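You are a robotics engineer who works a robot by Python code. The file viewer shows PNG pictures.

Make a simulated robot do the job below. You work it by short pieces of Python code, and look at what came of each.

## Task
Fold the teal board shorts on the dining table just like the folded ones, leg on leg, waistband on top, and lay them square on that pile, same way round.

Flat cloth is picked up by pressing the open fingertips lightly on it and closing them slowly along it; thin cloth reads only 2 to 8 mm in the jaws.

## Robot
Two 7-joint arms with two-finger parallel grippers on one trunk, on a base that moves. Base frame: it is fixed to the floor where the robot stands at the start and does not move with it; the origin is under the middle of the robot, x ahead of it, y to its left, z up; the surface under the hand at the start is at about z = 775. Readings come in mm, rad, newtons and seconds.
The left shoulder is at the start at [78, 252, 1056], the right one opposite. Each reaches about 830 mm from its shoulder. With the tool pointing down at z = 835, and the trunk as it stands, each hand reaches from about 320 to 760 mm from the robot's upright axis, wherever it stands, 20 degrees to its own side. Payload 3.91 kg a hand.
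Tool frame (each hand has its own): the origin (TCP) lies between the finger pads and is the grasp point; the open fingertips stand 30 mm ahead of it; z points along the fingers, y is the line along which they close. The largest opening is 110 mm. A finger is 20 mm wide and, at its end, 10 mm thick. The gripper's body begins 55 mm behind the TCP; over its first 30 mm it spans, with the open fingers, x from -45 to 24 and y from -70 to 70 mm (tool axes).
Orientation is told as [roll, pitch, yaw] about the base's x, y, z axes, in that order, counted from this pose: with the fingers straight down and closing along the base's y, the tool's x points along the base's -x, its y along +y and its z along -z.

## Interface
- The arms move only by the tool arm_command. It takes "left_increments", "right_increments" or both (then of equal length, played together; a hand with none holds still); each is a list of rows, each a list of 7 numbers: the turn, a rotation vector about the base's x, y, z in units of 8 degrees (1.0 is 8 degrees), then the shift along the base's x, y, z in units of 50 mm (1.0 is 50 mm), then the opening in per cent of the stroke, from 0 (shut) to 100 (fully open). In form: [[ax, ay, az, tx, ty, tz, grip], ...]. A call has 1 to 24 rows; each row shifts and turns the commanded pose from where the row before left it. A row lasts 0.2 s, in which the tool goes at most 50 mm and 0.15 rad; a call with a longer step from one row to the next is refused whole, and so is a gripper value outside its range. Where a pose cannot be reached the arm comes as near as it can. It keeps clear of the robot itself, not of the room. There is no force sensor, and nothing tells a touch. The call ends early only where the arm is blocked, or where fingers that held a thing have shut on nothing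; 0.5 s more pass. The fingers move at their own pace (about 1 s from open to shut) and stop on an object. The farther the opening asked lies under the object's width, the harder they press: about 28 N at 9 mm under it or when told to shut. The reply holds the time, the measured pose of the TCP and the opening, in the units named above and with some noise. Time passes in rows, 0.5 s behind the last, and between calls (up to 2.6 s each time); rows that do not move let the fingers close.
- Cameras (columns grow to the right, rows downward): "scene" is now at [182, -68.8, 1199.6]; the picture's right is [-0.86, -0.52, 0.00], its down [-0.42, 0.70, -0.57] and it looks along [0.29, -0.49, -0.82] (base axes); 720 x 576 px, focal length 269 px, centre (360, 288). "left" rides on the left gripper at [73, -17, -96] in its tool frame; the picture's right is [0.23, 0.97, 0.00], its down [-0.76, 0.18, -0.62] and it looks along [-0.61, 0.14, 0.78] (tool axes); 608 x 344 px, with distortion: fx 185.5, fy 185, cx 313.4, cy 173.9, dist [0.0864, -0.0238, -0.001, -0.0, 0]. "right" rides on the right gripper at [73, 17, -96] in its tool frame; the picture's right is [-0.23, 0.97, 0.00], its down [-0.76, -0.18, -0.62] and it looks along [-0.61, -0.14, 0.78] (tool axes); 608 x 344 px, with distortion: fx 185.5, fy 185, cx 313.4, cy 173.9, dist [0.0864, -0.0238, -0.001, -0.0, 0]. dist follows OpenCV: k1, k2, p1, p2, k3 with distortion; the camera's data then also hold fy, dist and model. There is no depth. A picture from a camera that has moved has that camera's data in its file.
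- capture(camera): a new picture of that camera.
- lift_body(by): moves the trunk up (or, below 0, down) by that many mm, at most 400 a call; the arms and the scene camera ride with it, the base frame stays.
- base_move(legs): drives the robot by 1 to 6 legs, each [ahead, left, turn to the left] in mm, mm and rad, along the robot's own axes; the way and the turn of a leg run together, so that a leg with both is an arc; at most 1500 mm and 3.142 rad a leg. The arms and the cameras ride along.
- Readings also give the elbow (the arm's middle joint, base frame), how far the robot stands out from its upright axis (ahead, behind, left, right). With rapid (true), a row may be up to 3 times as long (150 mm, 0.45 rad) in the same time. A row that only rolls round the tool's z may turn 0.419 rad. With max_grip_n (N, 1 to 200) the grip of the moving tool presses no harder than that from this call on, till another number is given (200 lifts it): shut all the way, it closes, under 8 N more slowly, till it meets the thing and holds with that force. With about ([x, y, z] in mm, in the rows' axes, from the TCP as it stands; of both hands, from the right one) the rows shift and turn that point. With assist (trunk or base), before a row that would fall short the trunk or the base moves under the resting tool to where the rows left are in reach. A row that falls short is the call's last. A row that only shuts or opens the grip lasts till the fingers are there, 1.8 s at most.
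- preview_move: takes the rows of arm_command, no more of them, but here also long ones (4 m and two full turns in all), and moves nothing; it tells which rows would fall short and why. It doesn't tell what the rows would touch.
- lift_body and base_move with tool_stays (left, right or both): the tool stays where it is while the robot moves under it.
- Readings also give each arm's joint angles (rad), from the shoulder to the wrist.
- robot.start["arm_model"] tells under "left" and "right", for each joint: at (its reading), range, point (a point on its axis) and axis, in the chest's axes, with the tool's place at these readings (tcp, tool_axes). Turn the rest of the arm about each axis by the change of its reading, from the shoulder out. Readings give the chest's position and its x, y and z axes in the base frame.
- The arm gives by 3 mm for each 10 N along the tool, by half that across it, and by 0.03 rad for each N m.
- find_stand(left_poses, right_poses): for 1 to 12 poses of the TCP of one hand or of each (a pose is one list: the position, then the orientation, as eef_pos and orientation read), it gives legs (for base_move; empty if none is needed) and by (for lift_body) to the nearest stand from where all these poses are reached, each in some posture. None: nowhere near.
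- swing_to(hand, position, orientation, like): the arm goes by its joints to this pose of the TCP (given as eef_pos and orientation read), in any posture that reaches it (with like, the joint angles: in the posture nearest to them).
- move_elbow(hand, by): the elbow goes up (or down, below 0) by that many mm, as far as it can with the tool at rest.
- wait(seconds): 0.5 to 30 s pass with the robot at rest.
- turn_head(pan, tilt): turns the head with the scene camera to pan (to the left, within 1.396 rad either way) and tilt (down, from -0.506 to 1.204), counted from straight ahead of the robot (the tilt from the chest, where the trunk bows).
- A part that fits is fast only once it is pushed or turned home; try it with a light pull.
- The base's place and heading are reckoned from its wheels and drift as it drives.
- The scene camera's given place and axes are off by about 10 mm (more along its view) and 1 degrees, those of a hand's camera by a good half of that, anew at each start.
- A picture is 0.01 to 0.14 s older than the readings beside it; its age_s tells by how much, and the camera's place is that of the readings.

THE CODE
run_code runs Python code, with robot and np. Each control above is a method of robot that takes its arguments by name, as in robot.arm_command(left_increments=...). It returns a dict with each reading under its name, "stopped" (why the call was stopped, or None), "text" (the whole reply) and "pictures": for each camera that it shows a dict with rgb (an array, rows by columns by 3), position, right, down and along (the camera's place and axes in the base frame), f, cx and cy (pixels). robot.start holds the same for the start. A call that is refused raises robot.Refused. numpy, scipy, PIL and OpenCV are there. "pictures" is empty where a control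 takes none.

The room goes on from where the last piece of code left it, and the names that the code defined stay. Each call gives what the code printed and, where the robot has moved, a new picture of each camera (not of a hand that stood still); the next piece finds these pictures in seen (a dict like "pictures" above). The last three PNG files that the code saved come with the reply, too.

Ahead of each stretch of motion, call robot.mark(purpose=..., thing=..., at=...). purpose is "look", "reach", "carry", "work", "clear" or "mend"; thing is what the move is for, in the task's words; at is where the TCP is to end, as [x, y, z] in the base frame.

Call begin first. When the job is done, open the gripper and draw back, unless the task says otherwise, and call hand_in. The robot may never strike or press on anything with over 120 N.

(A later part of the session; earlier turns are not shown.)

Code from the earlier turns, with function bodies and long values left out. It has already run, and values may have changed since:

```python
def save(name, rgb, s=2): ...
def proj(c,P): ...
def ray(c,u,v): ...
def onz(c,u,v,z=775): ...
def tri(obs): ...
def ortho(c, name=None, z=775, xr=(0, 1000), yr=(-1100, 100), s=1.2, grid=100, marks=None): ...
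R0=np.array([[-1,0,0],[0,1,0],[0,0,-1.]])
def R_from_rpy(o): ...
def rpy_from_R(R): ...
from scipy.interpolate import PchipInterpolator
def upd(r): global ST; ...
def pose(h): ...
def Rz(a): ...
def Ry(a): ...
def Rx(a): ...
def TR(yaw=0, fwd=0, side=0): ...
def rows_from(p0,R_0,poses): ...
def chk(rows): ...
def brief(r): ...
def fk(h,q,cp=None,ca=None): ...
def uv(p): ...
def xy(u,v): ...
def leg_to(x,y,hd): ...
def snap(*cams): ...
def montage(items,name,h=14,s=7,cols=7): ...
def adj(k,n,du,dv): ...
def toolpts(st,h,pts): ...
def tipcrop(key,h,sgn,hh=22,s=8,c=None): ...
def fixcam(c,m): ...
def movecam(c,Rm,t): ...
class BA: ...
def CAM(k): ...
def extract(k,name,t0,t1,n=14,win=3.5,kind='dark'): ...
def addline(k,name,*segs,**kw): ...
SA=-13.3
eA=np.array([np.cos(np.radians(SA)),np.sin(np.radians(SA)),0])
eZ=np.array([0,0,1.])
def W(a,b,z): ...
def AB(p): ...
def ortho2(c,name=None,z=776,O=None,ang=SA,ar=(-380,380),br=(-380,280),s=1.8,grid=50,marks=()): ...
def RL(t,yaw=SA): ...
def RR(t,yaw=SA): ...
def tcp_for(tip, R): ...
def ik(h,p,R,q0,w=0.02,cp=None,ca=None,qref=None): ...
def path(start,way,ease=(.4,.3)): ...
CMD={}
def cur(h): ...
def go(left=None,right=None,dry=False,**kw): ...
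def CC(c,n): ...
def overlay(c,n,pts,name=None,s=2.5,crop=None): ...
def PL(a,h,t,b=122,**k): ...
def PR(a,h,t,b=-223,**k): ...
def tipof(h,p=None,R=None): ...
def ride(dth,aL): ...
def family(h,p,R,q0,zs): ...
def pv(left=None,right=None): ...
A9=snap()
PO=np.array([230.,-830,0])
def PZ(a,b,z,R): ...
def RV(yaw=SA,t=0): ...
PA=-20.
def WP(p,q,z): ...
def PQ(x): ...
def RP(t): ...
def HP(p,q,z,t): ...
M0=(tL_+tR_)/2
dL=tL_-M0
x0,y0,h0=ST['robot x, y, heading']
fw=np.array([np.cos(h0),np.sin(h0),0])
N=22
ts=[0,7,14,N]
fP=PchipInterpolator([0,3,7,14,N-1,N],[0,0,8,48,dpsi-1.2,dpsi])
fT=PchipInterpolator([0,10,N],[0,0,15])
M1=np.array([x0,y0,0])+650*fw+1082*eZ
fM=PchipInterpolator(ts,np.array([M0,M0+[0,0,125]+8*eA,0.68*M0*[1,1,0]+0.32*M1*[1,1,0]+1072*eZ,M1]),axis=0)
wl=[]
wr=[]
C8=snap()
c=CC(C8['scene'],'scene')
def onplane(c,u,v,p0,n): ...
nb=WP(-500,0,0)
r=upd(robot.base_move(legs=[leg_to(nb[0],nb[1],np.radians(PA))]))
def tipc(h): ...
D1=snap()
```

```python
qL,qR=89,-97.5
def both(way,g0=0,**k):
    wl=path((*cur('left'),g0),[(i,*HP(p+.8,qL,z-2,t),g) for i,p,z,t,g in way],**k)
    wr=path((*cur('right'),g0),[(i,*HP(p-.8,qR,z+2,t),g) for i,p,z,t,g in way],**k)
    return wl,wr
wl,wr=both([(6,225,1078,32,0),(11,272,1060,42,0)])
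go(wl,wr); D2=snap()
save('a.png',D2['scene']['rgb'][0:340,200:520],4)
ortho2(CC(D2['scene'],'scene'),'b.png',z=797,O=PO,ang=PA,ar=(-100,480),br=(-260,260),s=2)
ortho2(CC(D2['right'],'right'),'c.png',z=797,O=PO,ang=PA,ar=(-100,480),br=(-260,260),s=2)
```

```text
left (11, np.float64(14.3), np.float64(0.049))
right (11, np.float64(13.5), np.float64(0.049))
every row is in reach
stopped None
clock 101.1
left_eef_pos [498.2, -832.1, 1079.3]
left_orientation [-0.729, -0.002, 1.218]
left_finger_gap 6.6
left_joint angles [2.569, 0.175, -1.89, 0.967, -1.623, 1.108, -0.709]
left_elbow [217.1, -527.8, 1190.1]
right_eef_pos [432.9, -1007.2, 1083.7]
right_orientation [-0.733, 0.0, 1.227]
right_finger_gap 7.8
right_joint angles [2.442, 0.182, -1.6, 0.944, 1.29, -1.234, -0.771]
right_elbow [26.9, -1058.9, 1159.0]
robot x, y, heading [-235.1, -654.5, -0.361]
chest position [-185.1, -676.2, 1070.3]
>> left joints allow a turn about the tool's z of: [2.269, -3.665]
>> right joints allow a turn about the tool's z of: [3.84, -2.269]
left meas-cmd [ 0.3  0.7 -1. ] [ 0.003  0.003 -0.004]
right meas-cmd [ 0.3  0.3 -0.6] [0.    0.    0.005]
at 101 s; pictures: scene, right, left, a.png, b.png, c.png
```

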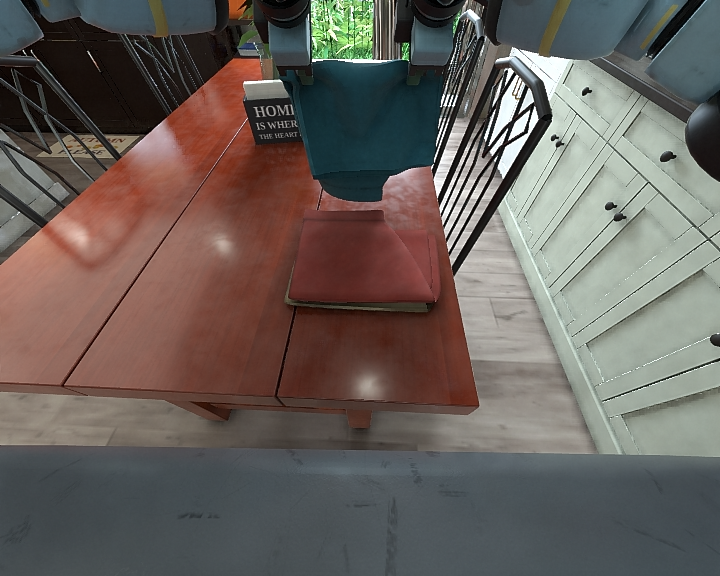

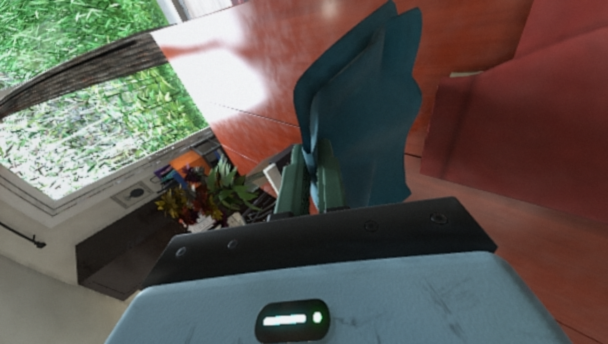

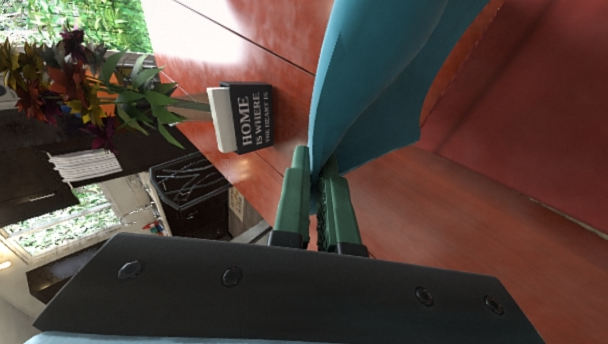

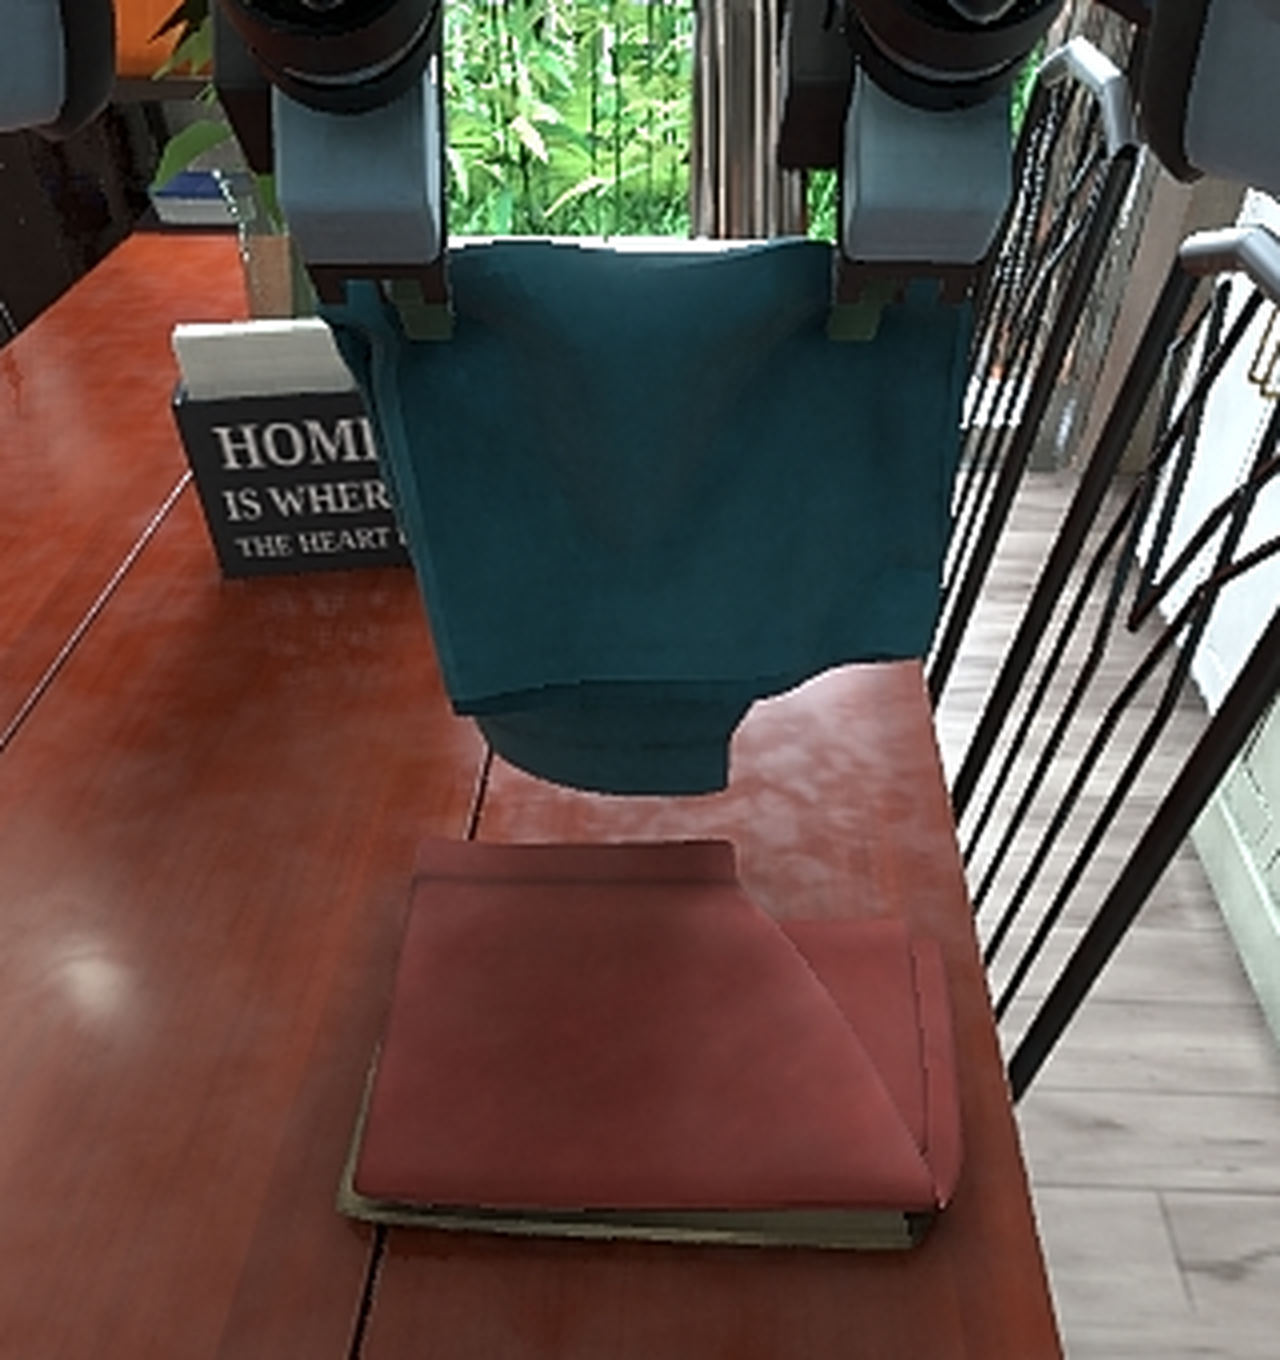

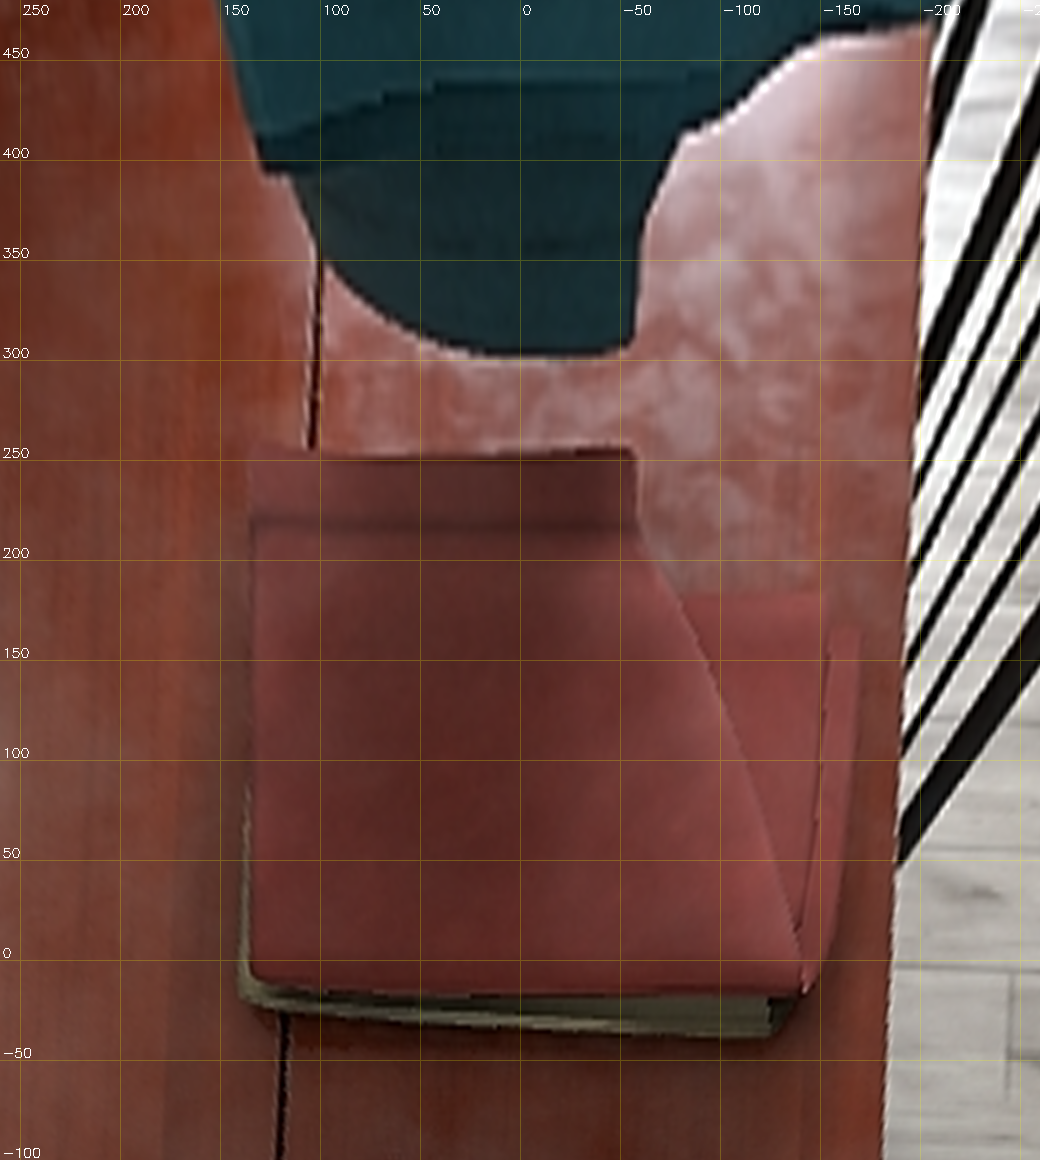

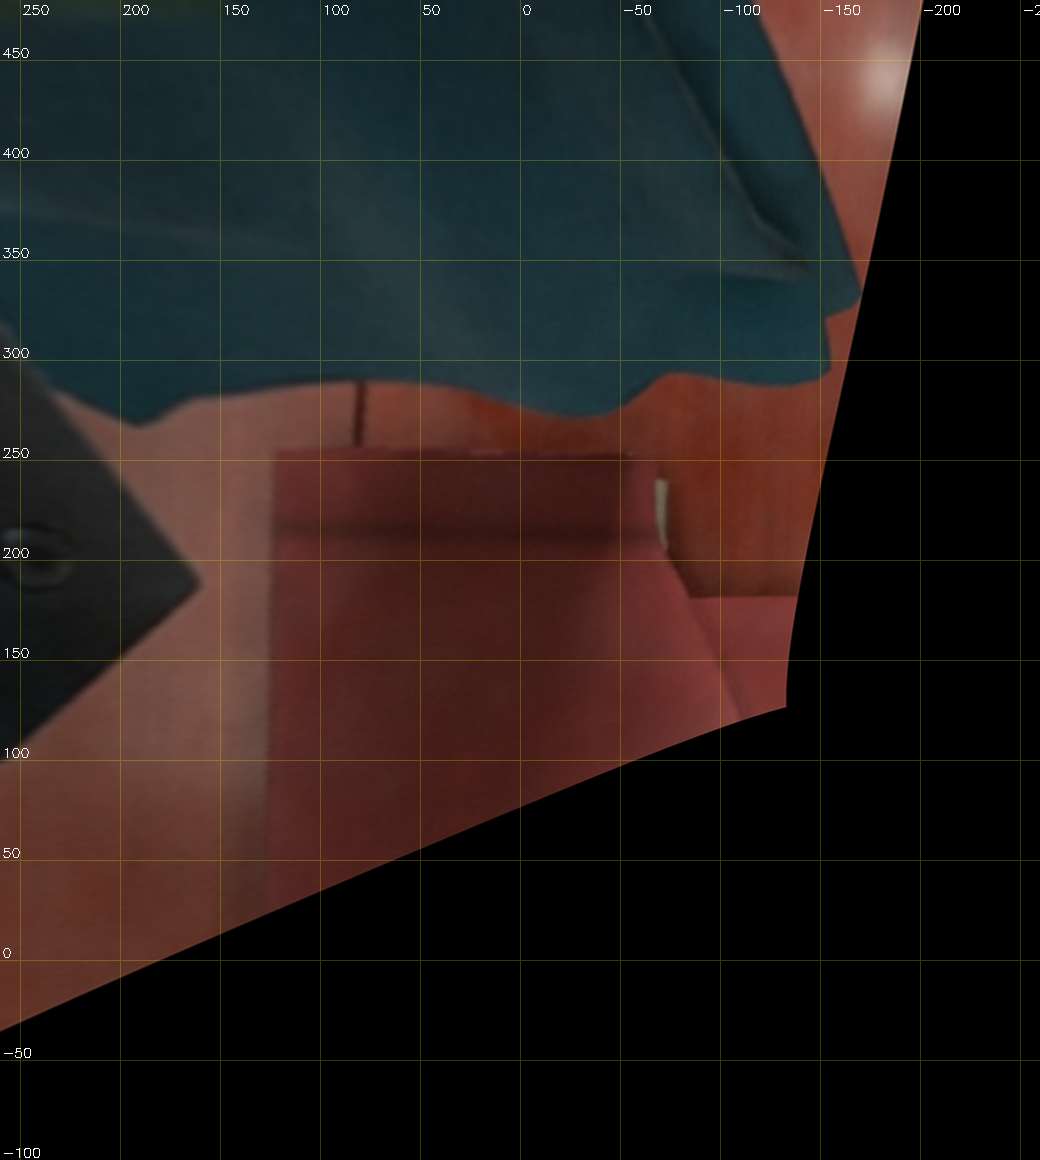

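```python
wl,wr=both([(4,256,1026,44,0),(12,178,958,51,0)],ease=(.4,.6))
go(wl,wr); D3=snap()
save('a.png',D3['scene']['rgb'][60:340,200:520],4)
save('b.png',D3['right']['rgb'][0:260,200:608],3.5)
```

```text
left (12, np.float64(15.6), np.float64(0.015))
right (12, np.float64(15.6), np.float64(0.015))
every row is in reach
stopped None
clock 105.7
left_eef_pos [406.4, -799.1, 974.8]
left_orientation [-0.889, 0.002, 1.223]
left_finger_gap 6.6
left_joint angles [2.604, 0.379, -2.073, 1.726, -2.138, 1.051, 0.051]
left_elbow [227.1, -457.9, 1190.0]
right_eef_pos [341.2, -973.5, 978.8]
right_orientation [-0.887, 0.0, 1.223]
right_finger_gap 7.8
right_joint angles [2.354, 0.459, -1.733, 1.719, 0.878, -1.243, -0.154]
right_elbow [-17.0, -1139.1, 1121.9]
robot x, y, heading [-235.1, -654.5, -0.361]
chest position [-185.1, -676.2, 1069.7]
>> left joints allow a turn about the tool's z of: [3.316, -3.665]
>> right joints allow a turn about the tool's z of: [4.363, -3.316]
left meas-cmd [-0.1  0.4 -0.1] [-0.001  0.002  0.001]
right meas-cmd [-0.1  0.8 -0.1] [0.001 0.003 0.001]
at 106 s; pictures: scene, right, left, a.png, b.png
```

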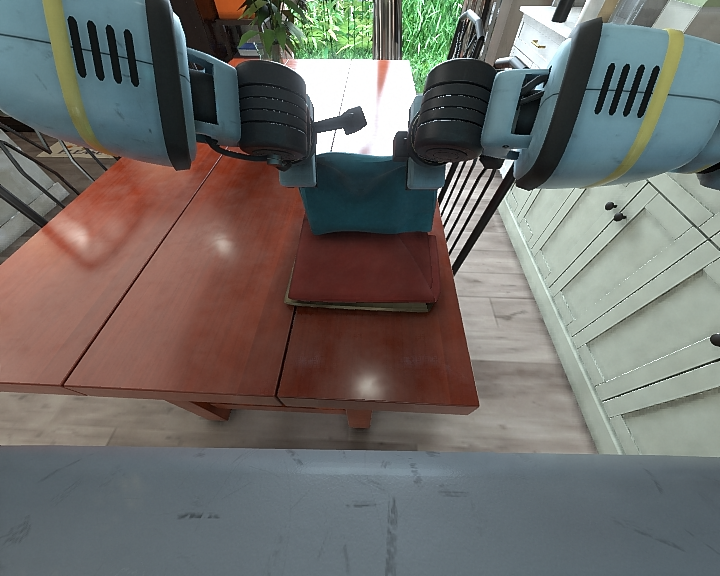

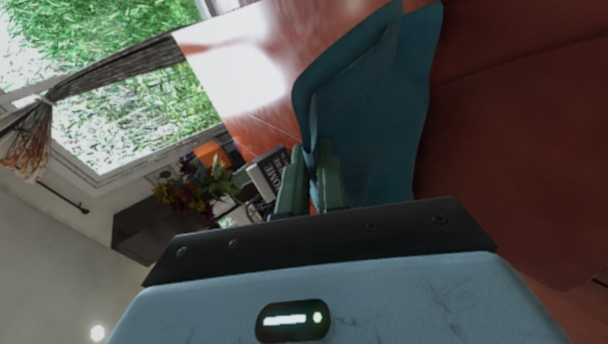

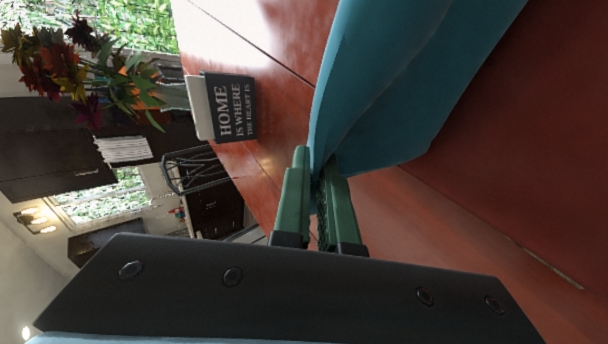

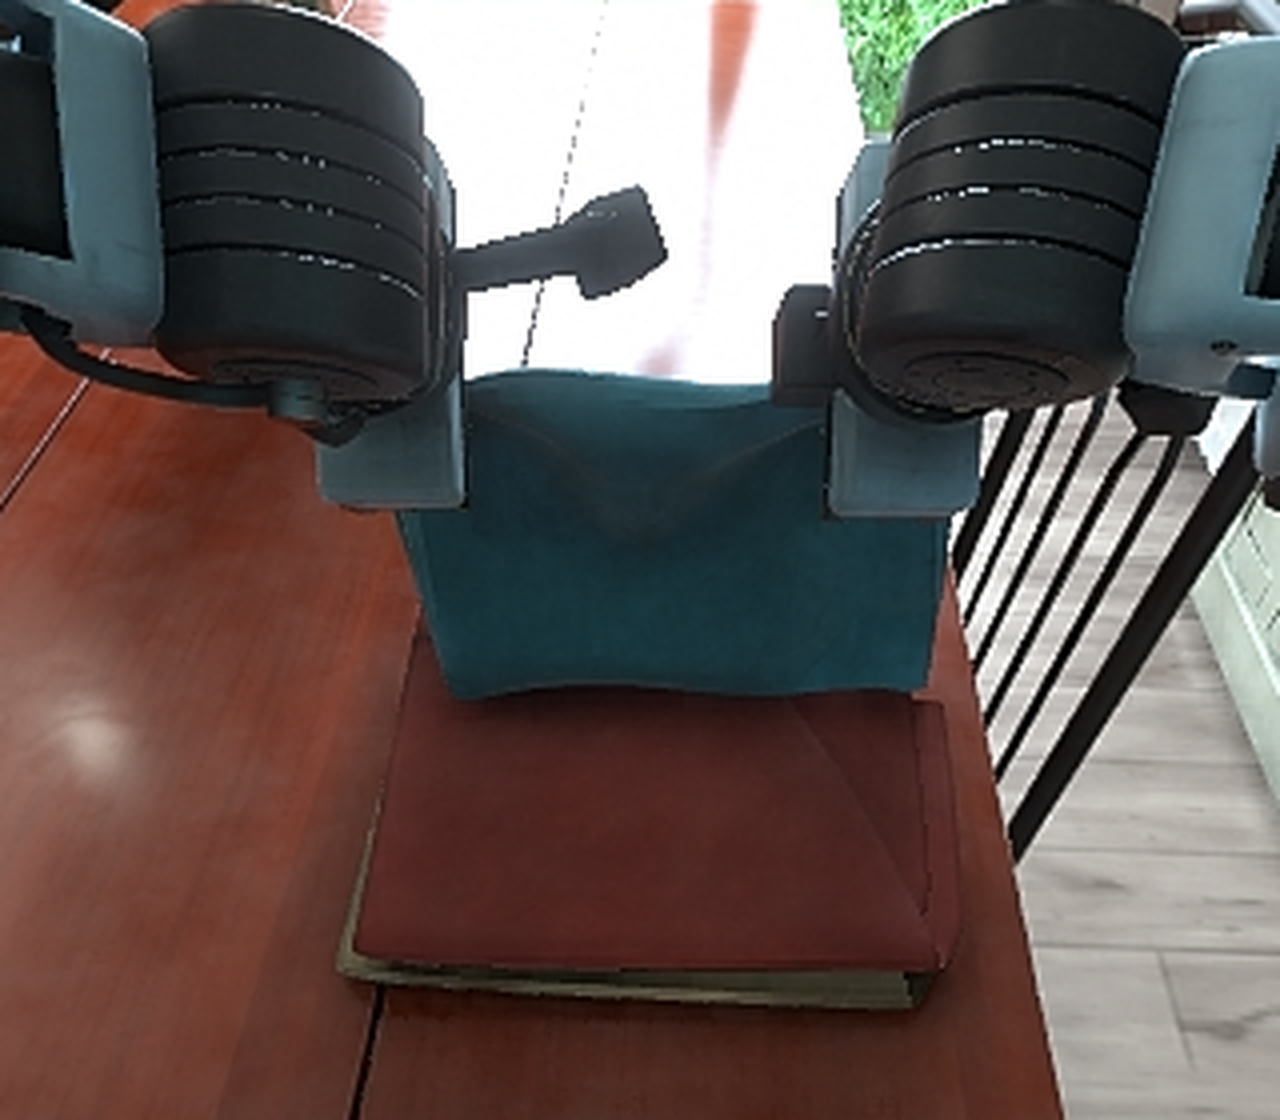

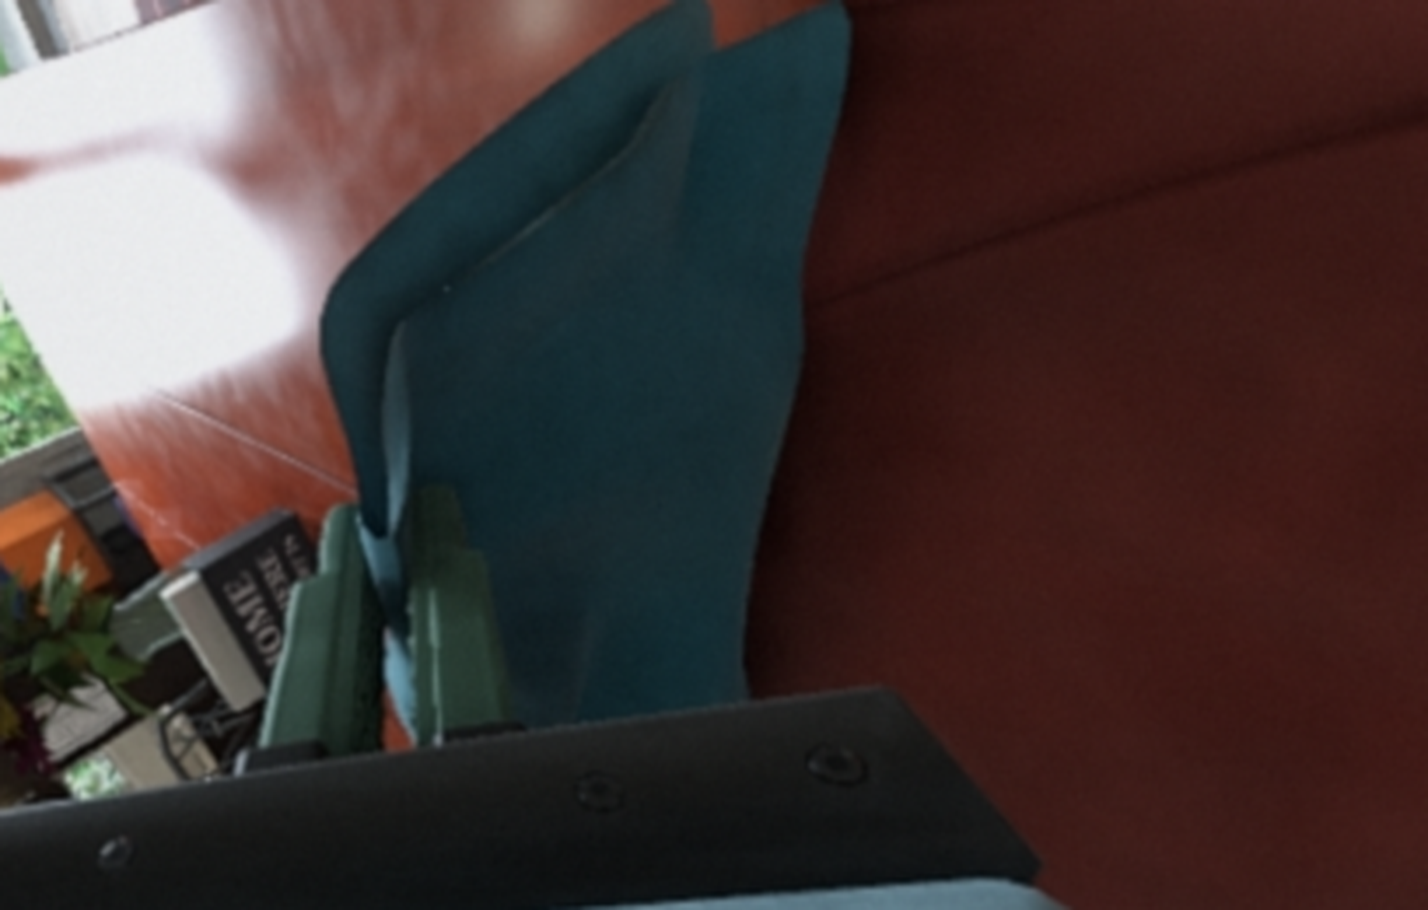

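```python
wl,wr=both([(4,135,940,54,0),(9,80,893,59,0),(14,36,846,64,0),(18,12,822,67,0)],ease=(.6,.3))
go(wl,wr); D4=snap()
save('a.png',D4['scene']['rgb'][160:400,220:500],5)
save('b.png',D4['right']['rgb'][0:260,100:608],3)
ortho2(CC(D4['scene'],'scene'),'c.png',z=810,O=PO,ang=PA,ar=(-100,380),br=(-260,260),s=2)
```

```text
left (18, np.float64(15.8), np.float64(0.017))
right (18, np.float64(15.8), np.float64(0.017))
every row is in reach
stopped None
clock 112.9
left_eef_pos [246.8, -740.6, 832.0]
left_orientation [-1.164, 0.004, 1.22]
left_finger_gap 6.6
left_joint angles [2.34, 0.246, -2.332, 2.283, -2.854, 1.689, 0.812]
left_elbow [245.8, -505.9, 1103.0]
right_eef_pos [181.2, -915.4, 835.7]
right_orientation [-1.169, 0.0, 1.223]
right_finger_gap 7.7
right_joint angles [2.079, 0.45, -2.066, 2.295, 0.094, -1.73, 0.456]
right_elbow [-12.0, -1141.0, 1025.0]
robot x, y, heading [-235.1, -654.5, -0.361]
chest position [-184.9, -676.4, 1068.2]
>> left joints allow a turn about the tool's z of: [4.189, -2.094]
>> right joints allow a turn about the tool's z of: [4.189, -4.014]
left meas-cmd [0.3 0.7 0.3] [-0.002  0.006 -0.002]
right meas-cmd [-0.   0.6 -0. ] [0.    0.    0.001]
at 113 s; pictures: scene, right, left, a.png, b.png, c.png
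```

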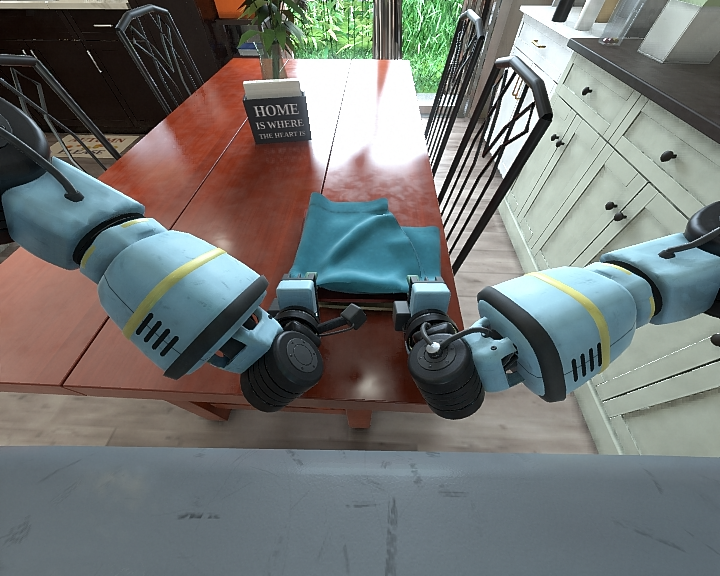

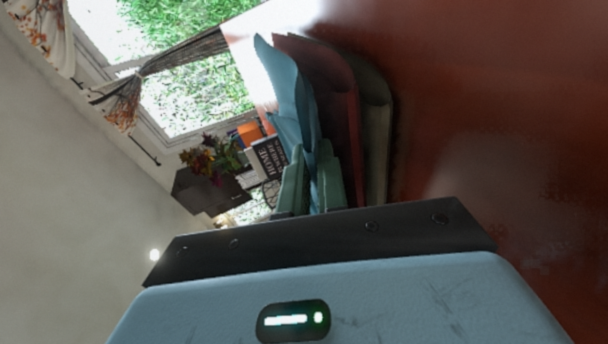

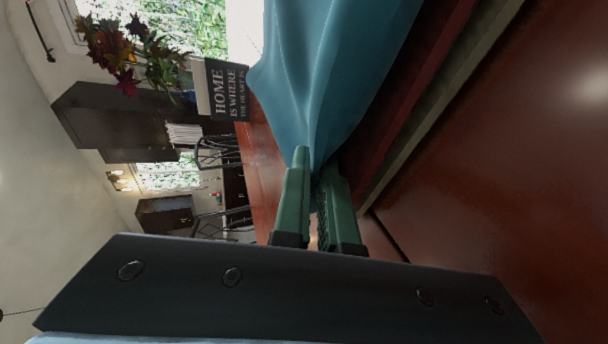

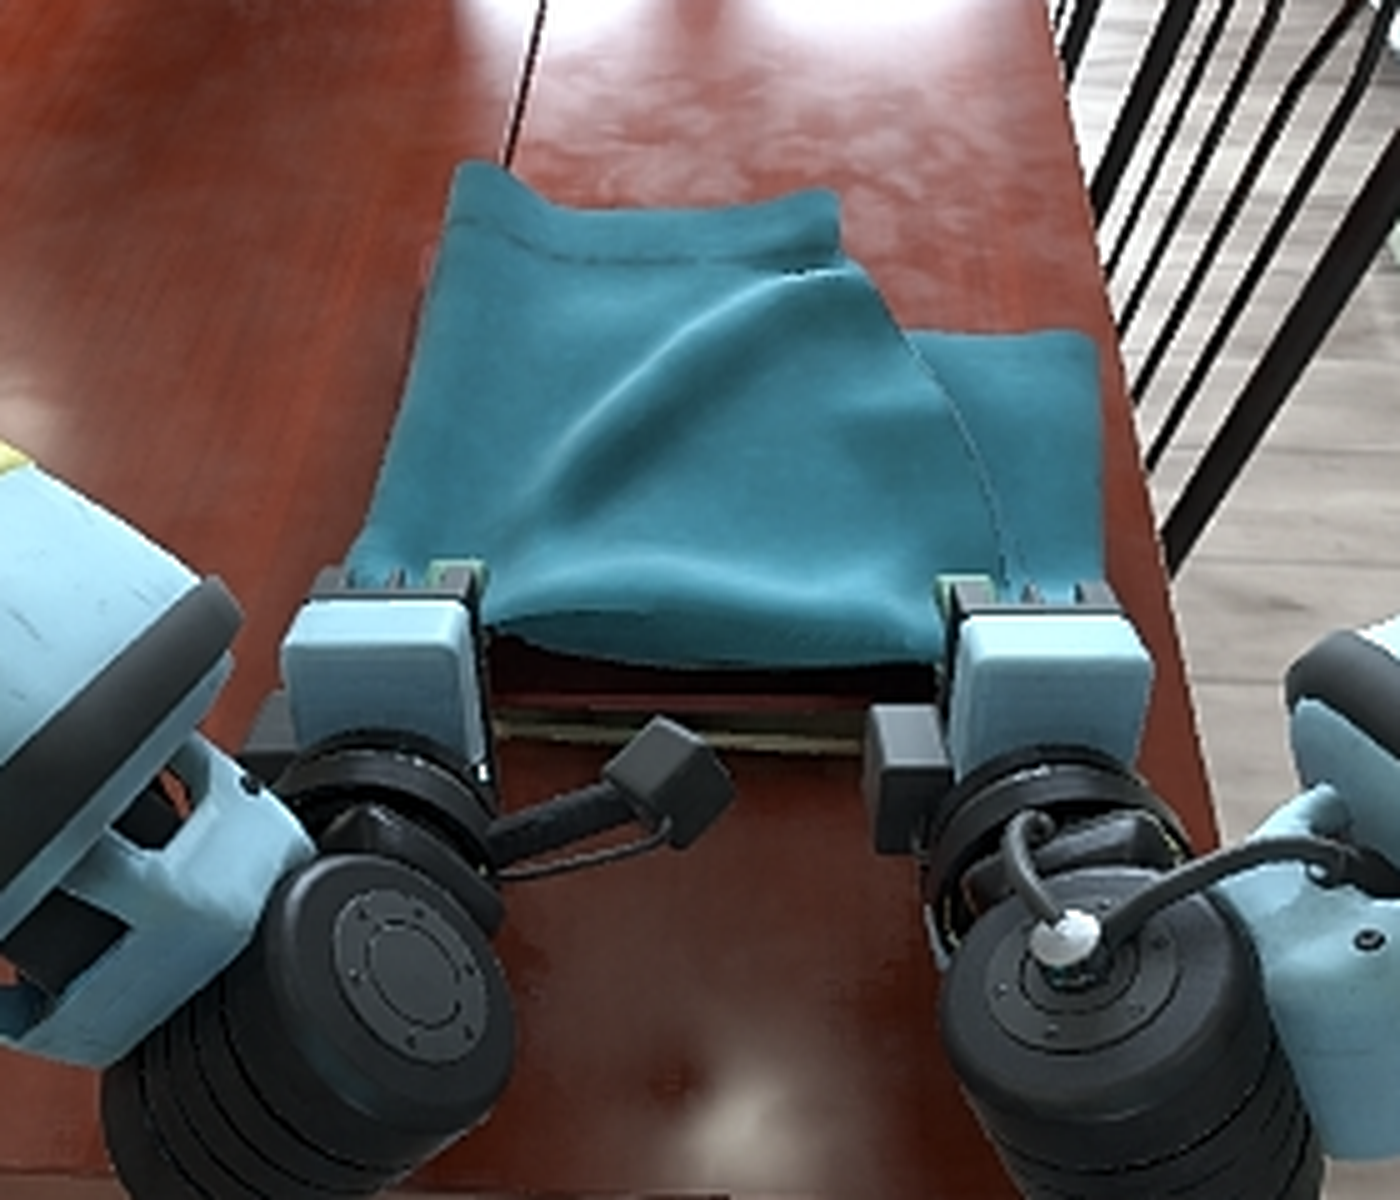

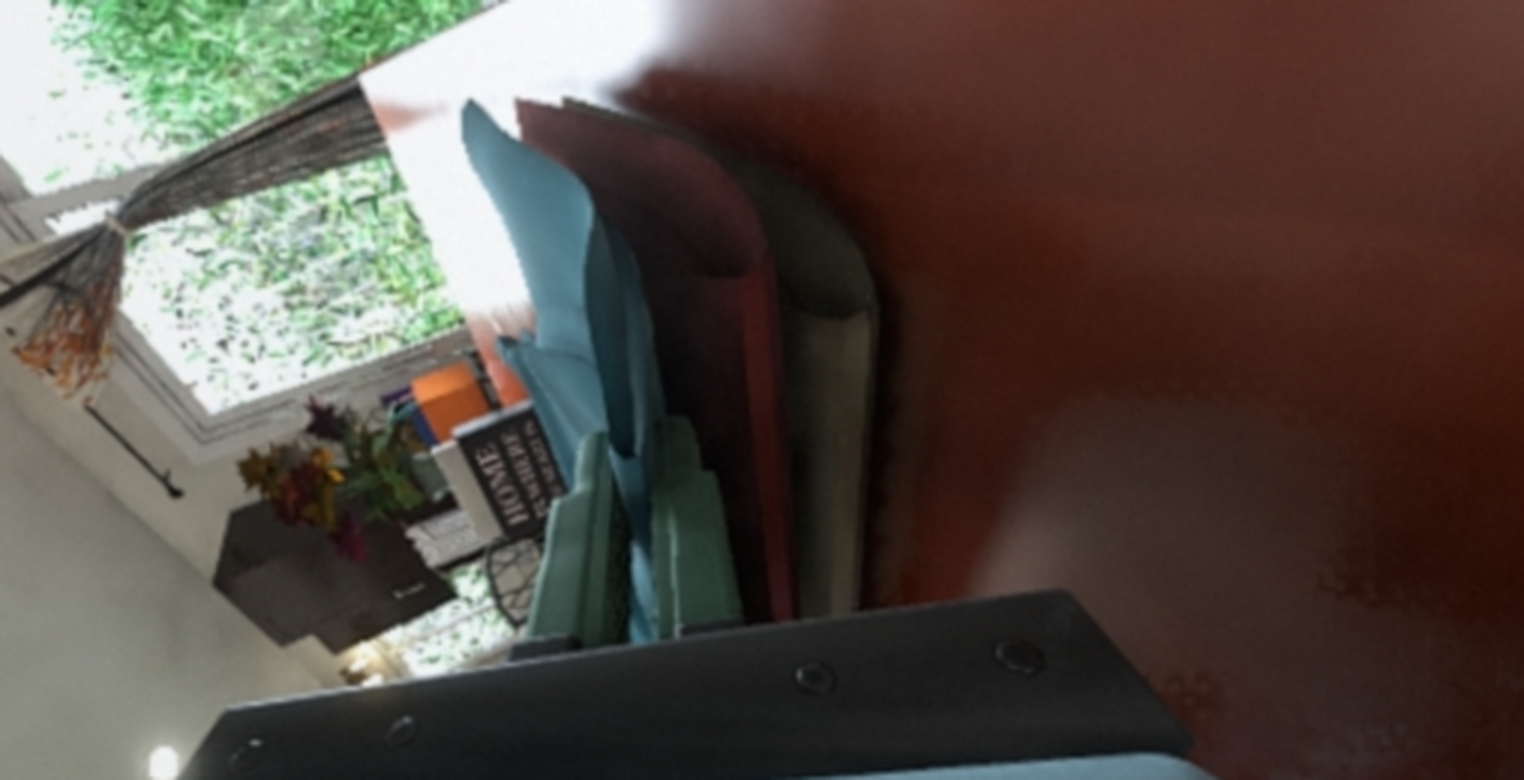

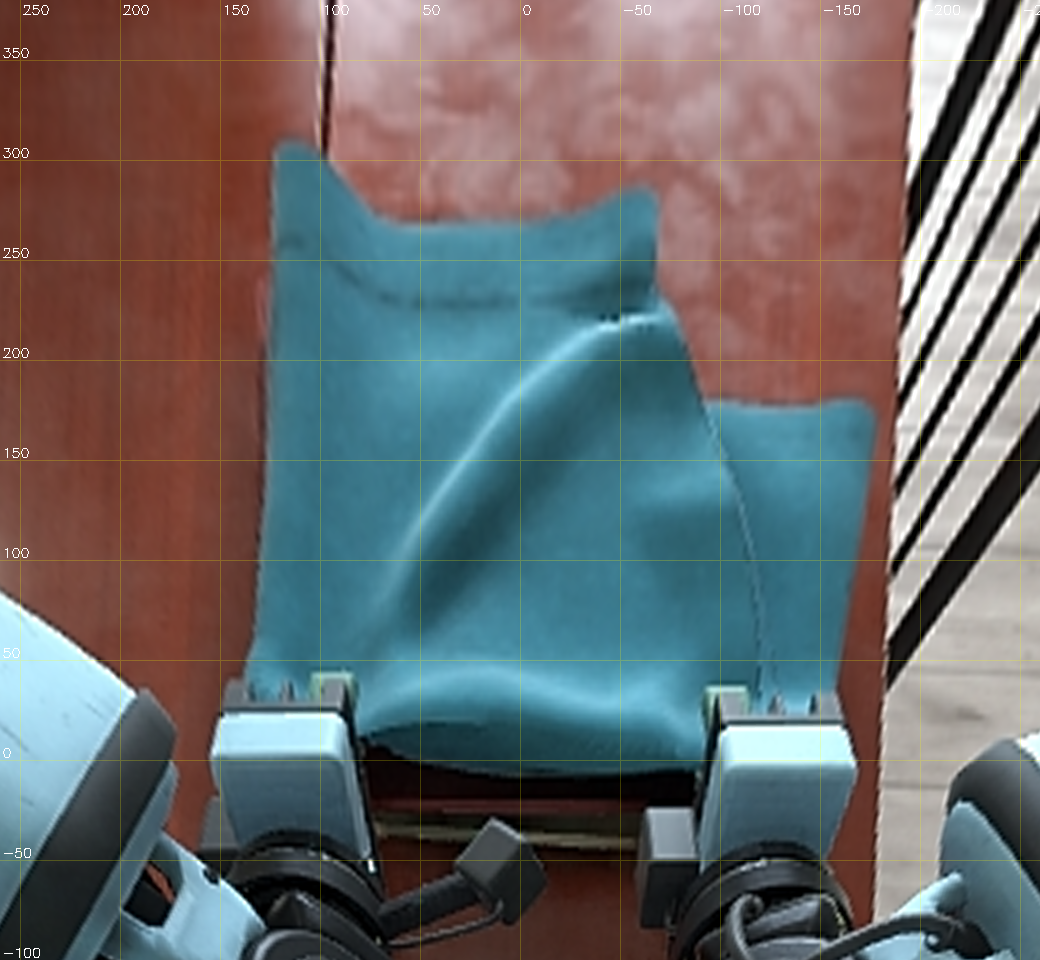

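```python
qL,qR=93,-93.5
robot.mark(purpose="carry",thing="teal board shorts: square on the pile",at=[float(v) for v in HP(4,qR,821,66)[0]])
wl,wr=both([(3,4,819,66,0)])
go(wl,wr)
robot.mark(purpose="clear",thing="teal board shorts",at=[float(v) for v in HP(-50,qR,880,45)[0]])
wl,wr=both([(1,4,821,66,14),(3,3,824,65,22),(9,-42,828,58,22),(13,-52,880,42,22)],g0=0)
go(wl,wr); D5=snap()
save('a.png',D5['scene']['rgb'][160:400,220:500],5)
ortho2(CC(D5['scene'],'scene'),'c.png',z=810,O=PO,ang=PA,ar=(-100,380),br=(-260,260),s=2)
```

```text
left (3, np.float64(3.9), np.float64(0.006))
right (3, np.float64(3.9), np.float64(0.006))
every row is in reach
stopped None
clock 114.1
left_eef_pos [241.0, -734.4, 829.5]
left_orientation [-1.155, 0.003, 1.22]
left_finger_gap 6.6
left_joint angles [2.334, 0.251, -2.339, 2.304, -2.859, 1.705, 0.819]
left_elbow [246.1, -505.0, 1101.0]
right_eef_pos [175.4, -908.8, 833.5]
right_orientation [-1.152, 0.0, 1.223]
right_finger_gap 7.7
right_joint angles [2.065, 0.436, -2.056, 2.306, 0.11, -1.752, 0.456]
right_elbow [-9.9, -1137.0, 1021.0]
robot x, y, heading [-235.1, -654.6, -0.361]
chest position [-185.0, -676.3, 1068.5]
>> left joints allow a turn about the tool's z of: [4.189, -2.094]
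>> right joints allow a turn about the tool's z of: [4.189, -4.189]
left meas-cmd [0.4 0.5 0.3] [-0.004 -0.002 -0.002]
right meas-cmd [0.1 0.8 0.3] [-0.    -0.     0.001]
left (13, np.float64(19.1), np.float64(0.07))
right (13, np.float64(19.1), np.float64(0.07))
every row is in reach
stopped None
clock 117.1
left_eef_pos [194.6, -717.1, 900.4]
left_orientation [-0.735, -0.002, 1.222]
left_finger_gap 24.1
left_joint angles [2.532, 0.435, -1.998, 2.445, -2.201, 1.48, 0.552]
left_elbow [236.0, -443.3, 1168.9]
right_eef_pos [129.2, -892.3, 904.4]
right_orientation [-0.728, 0.0, 1.22]
right_finger_gap 23.8
right_joint angles [2.183, 0.515, -1.665, 2.435, 0.853, -1.731, 0.304]
right_elbow [-24.2, -1154.9, 1071.1]
robot x, y, heading [-235.2, -654.5, -0.361]
chest position [-185.5, -675.9, 1070.0]
>> left joints allow a turn about the tool's z of: [3.84, -2.967]
>> right joints allow a turn about the tool's z of: [2.967, -3.84]
left meas-cmd [-0.2  1.1  0.1] [ 0.001 -0.003  0.   ]
right meas-cmd [-0.3  0.6  0.1] [ 0.002  0.005 -0.002]
at 117 s; pictures: scene, right, left, a.png, c.png
```

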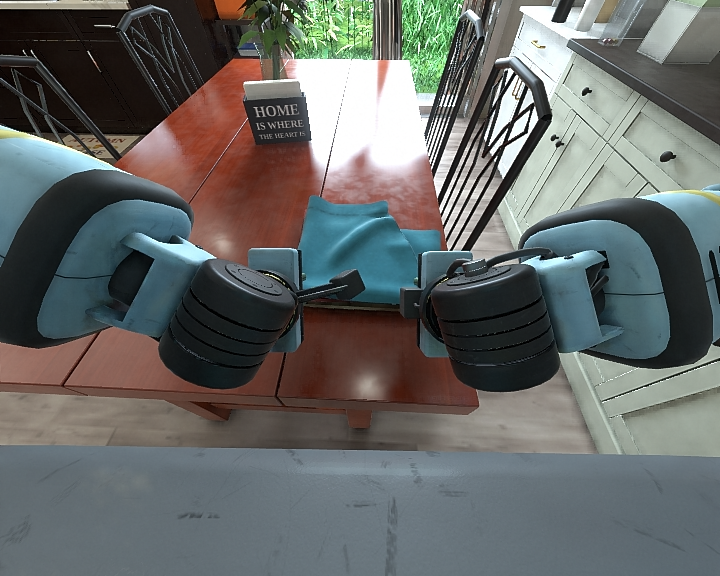

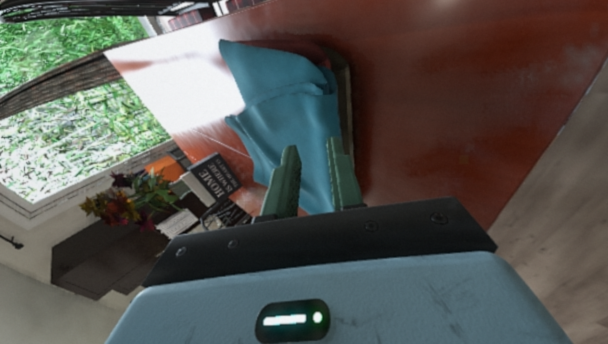

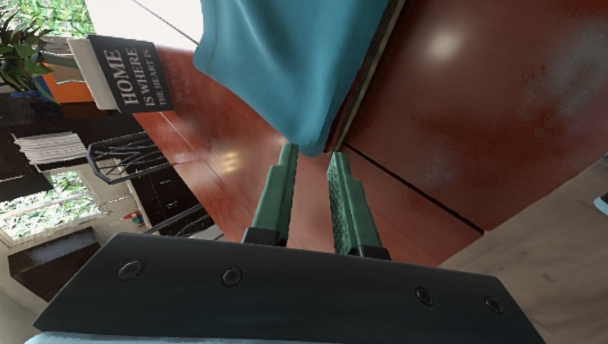

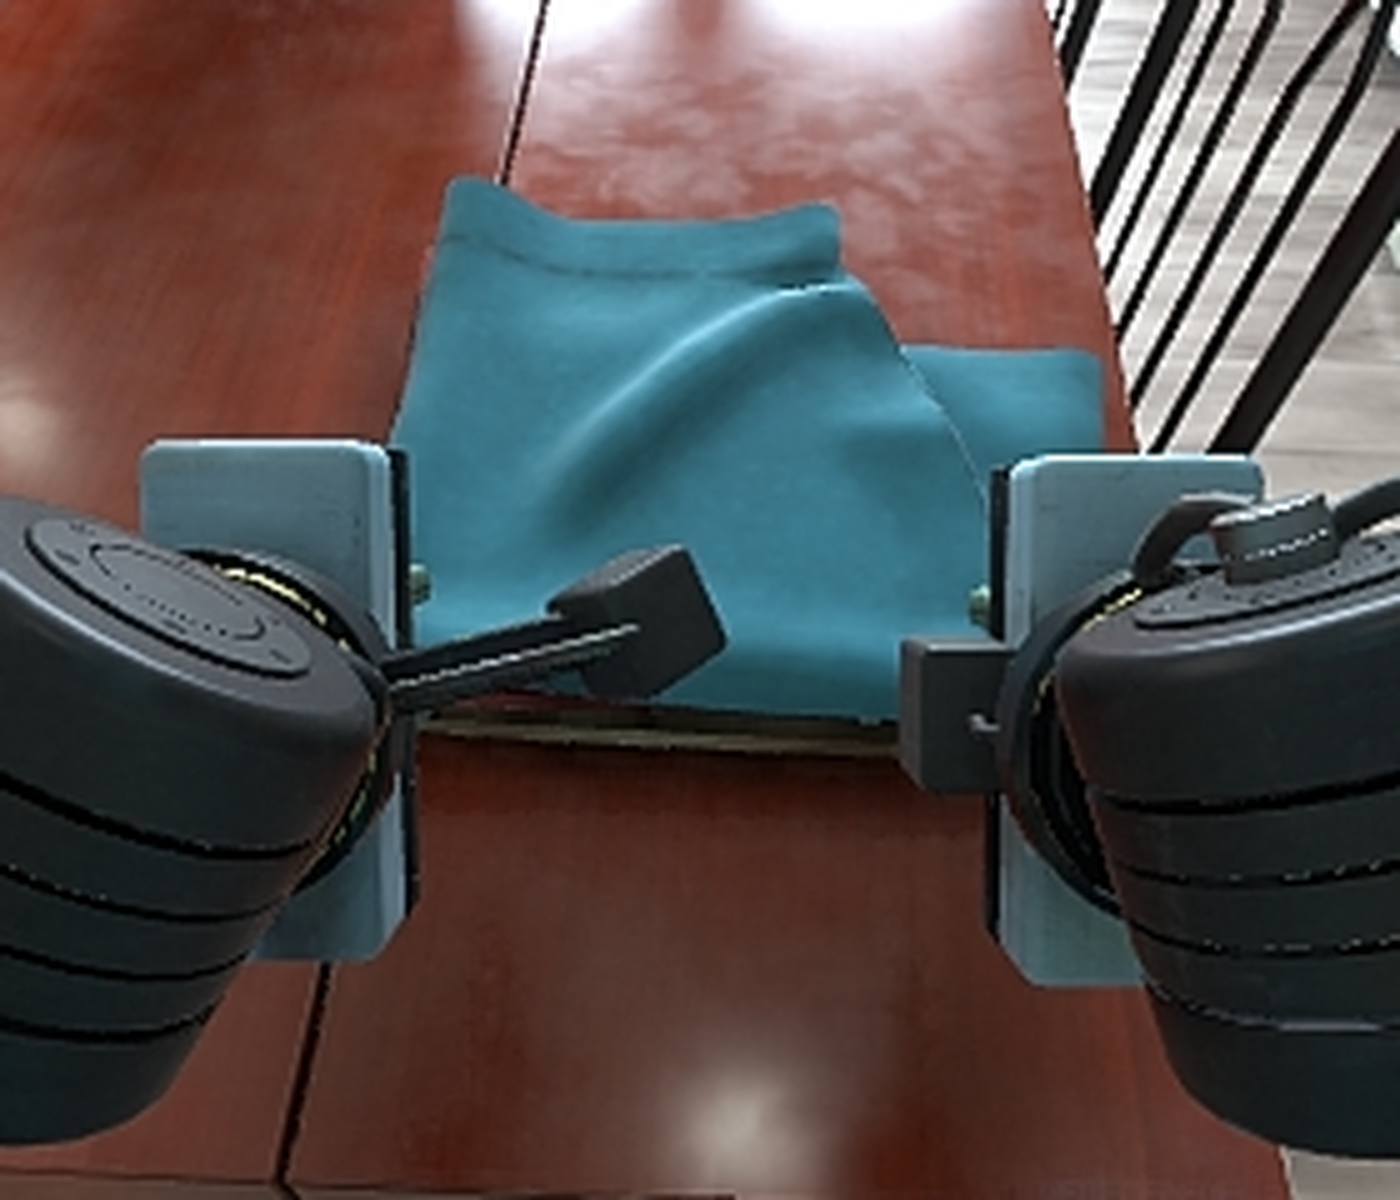

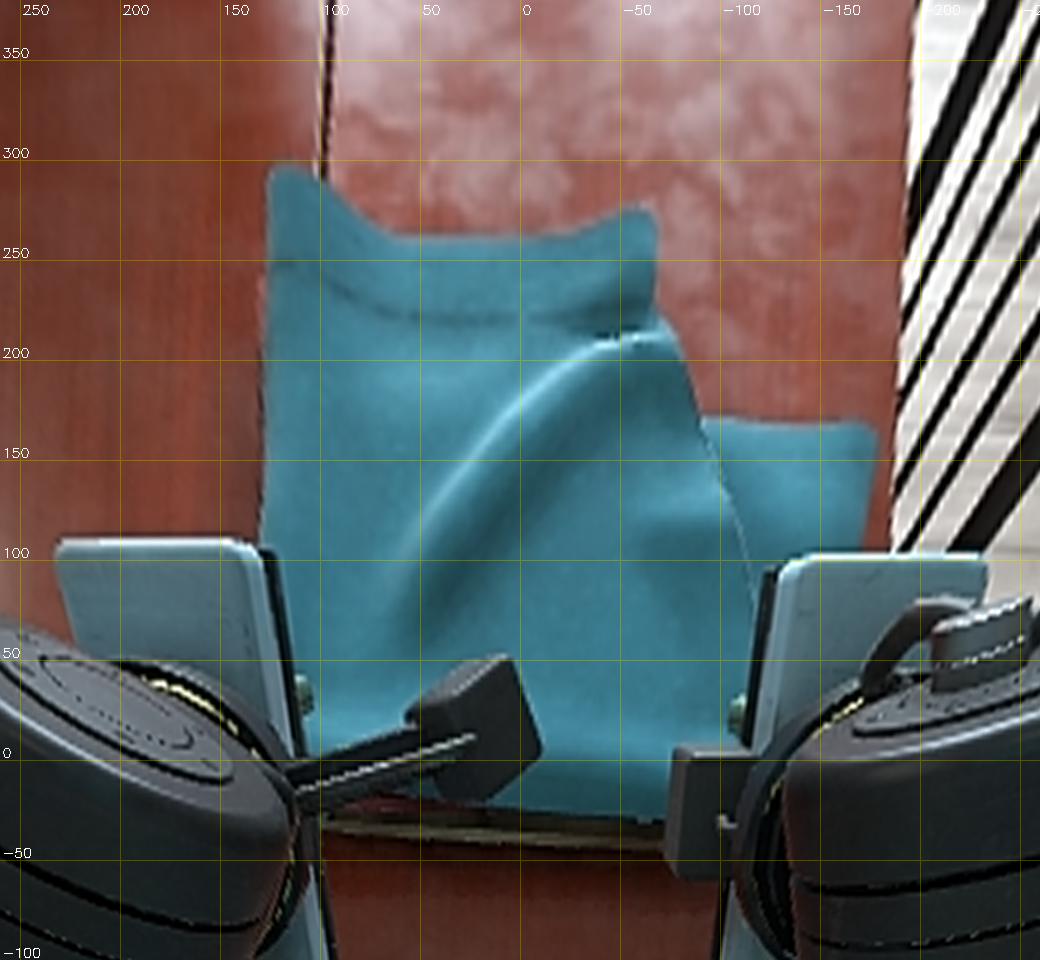

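```python
save('a.png',D5['right']['rgb'][20:230,190:400],6)
save('b.png',D5['left']['rgb'][0:180,160:440],5)
cs,cl,cr=CC(D5['scene'],'scene'),CC(D5['left'],'left'),CC(D5['right'],'right')
for n,ob in dict(WL=[(cs,312,195.5),(cl,195,64),(cr,254,180)],WR=[(cs,387,201.5),(cr,225,120)],HR=[(cs,440,231),(cr,220,42)]).items():
    p,e=tri(ob); print(n,PQ(p),e)
```

```text
WL [275.176 116.781 824.629] [array([-0. ,  0.1]), array([-3.8, -1.1]), array([ 1.8, -0.6])]
WR [241.699 -63.015 831.883] [array([-0.1,  0.2]), array([-0.3, -0.1])]
HR [ 162.92  -177.667  811.43 ] [array([-0.3,  0.3]), array([-0.7, -0.4])]
at 117 s; pictures: a.png, b.png
```

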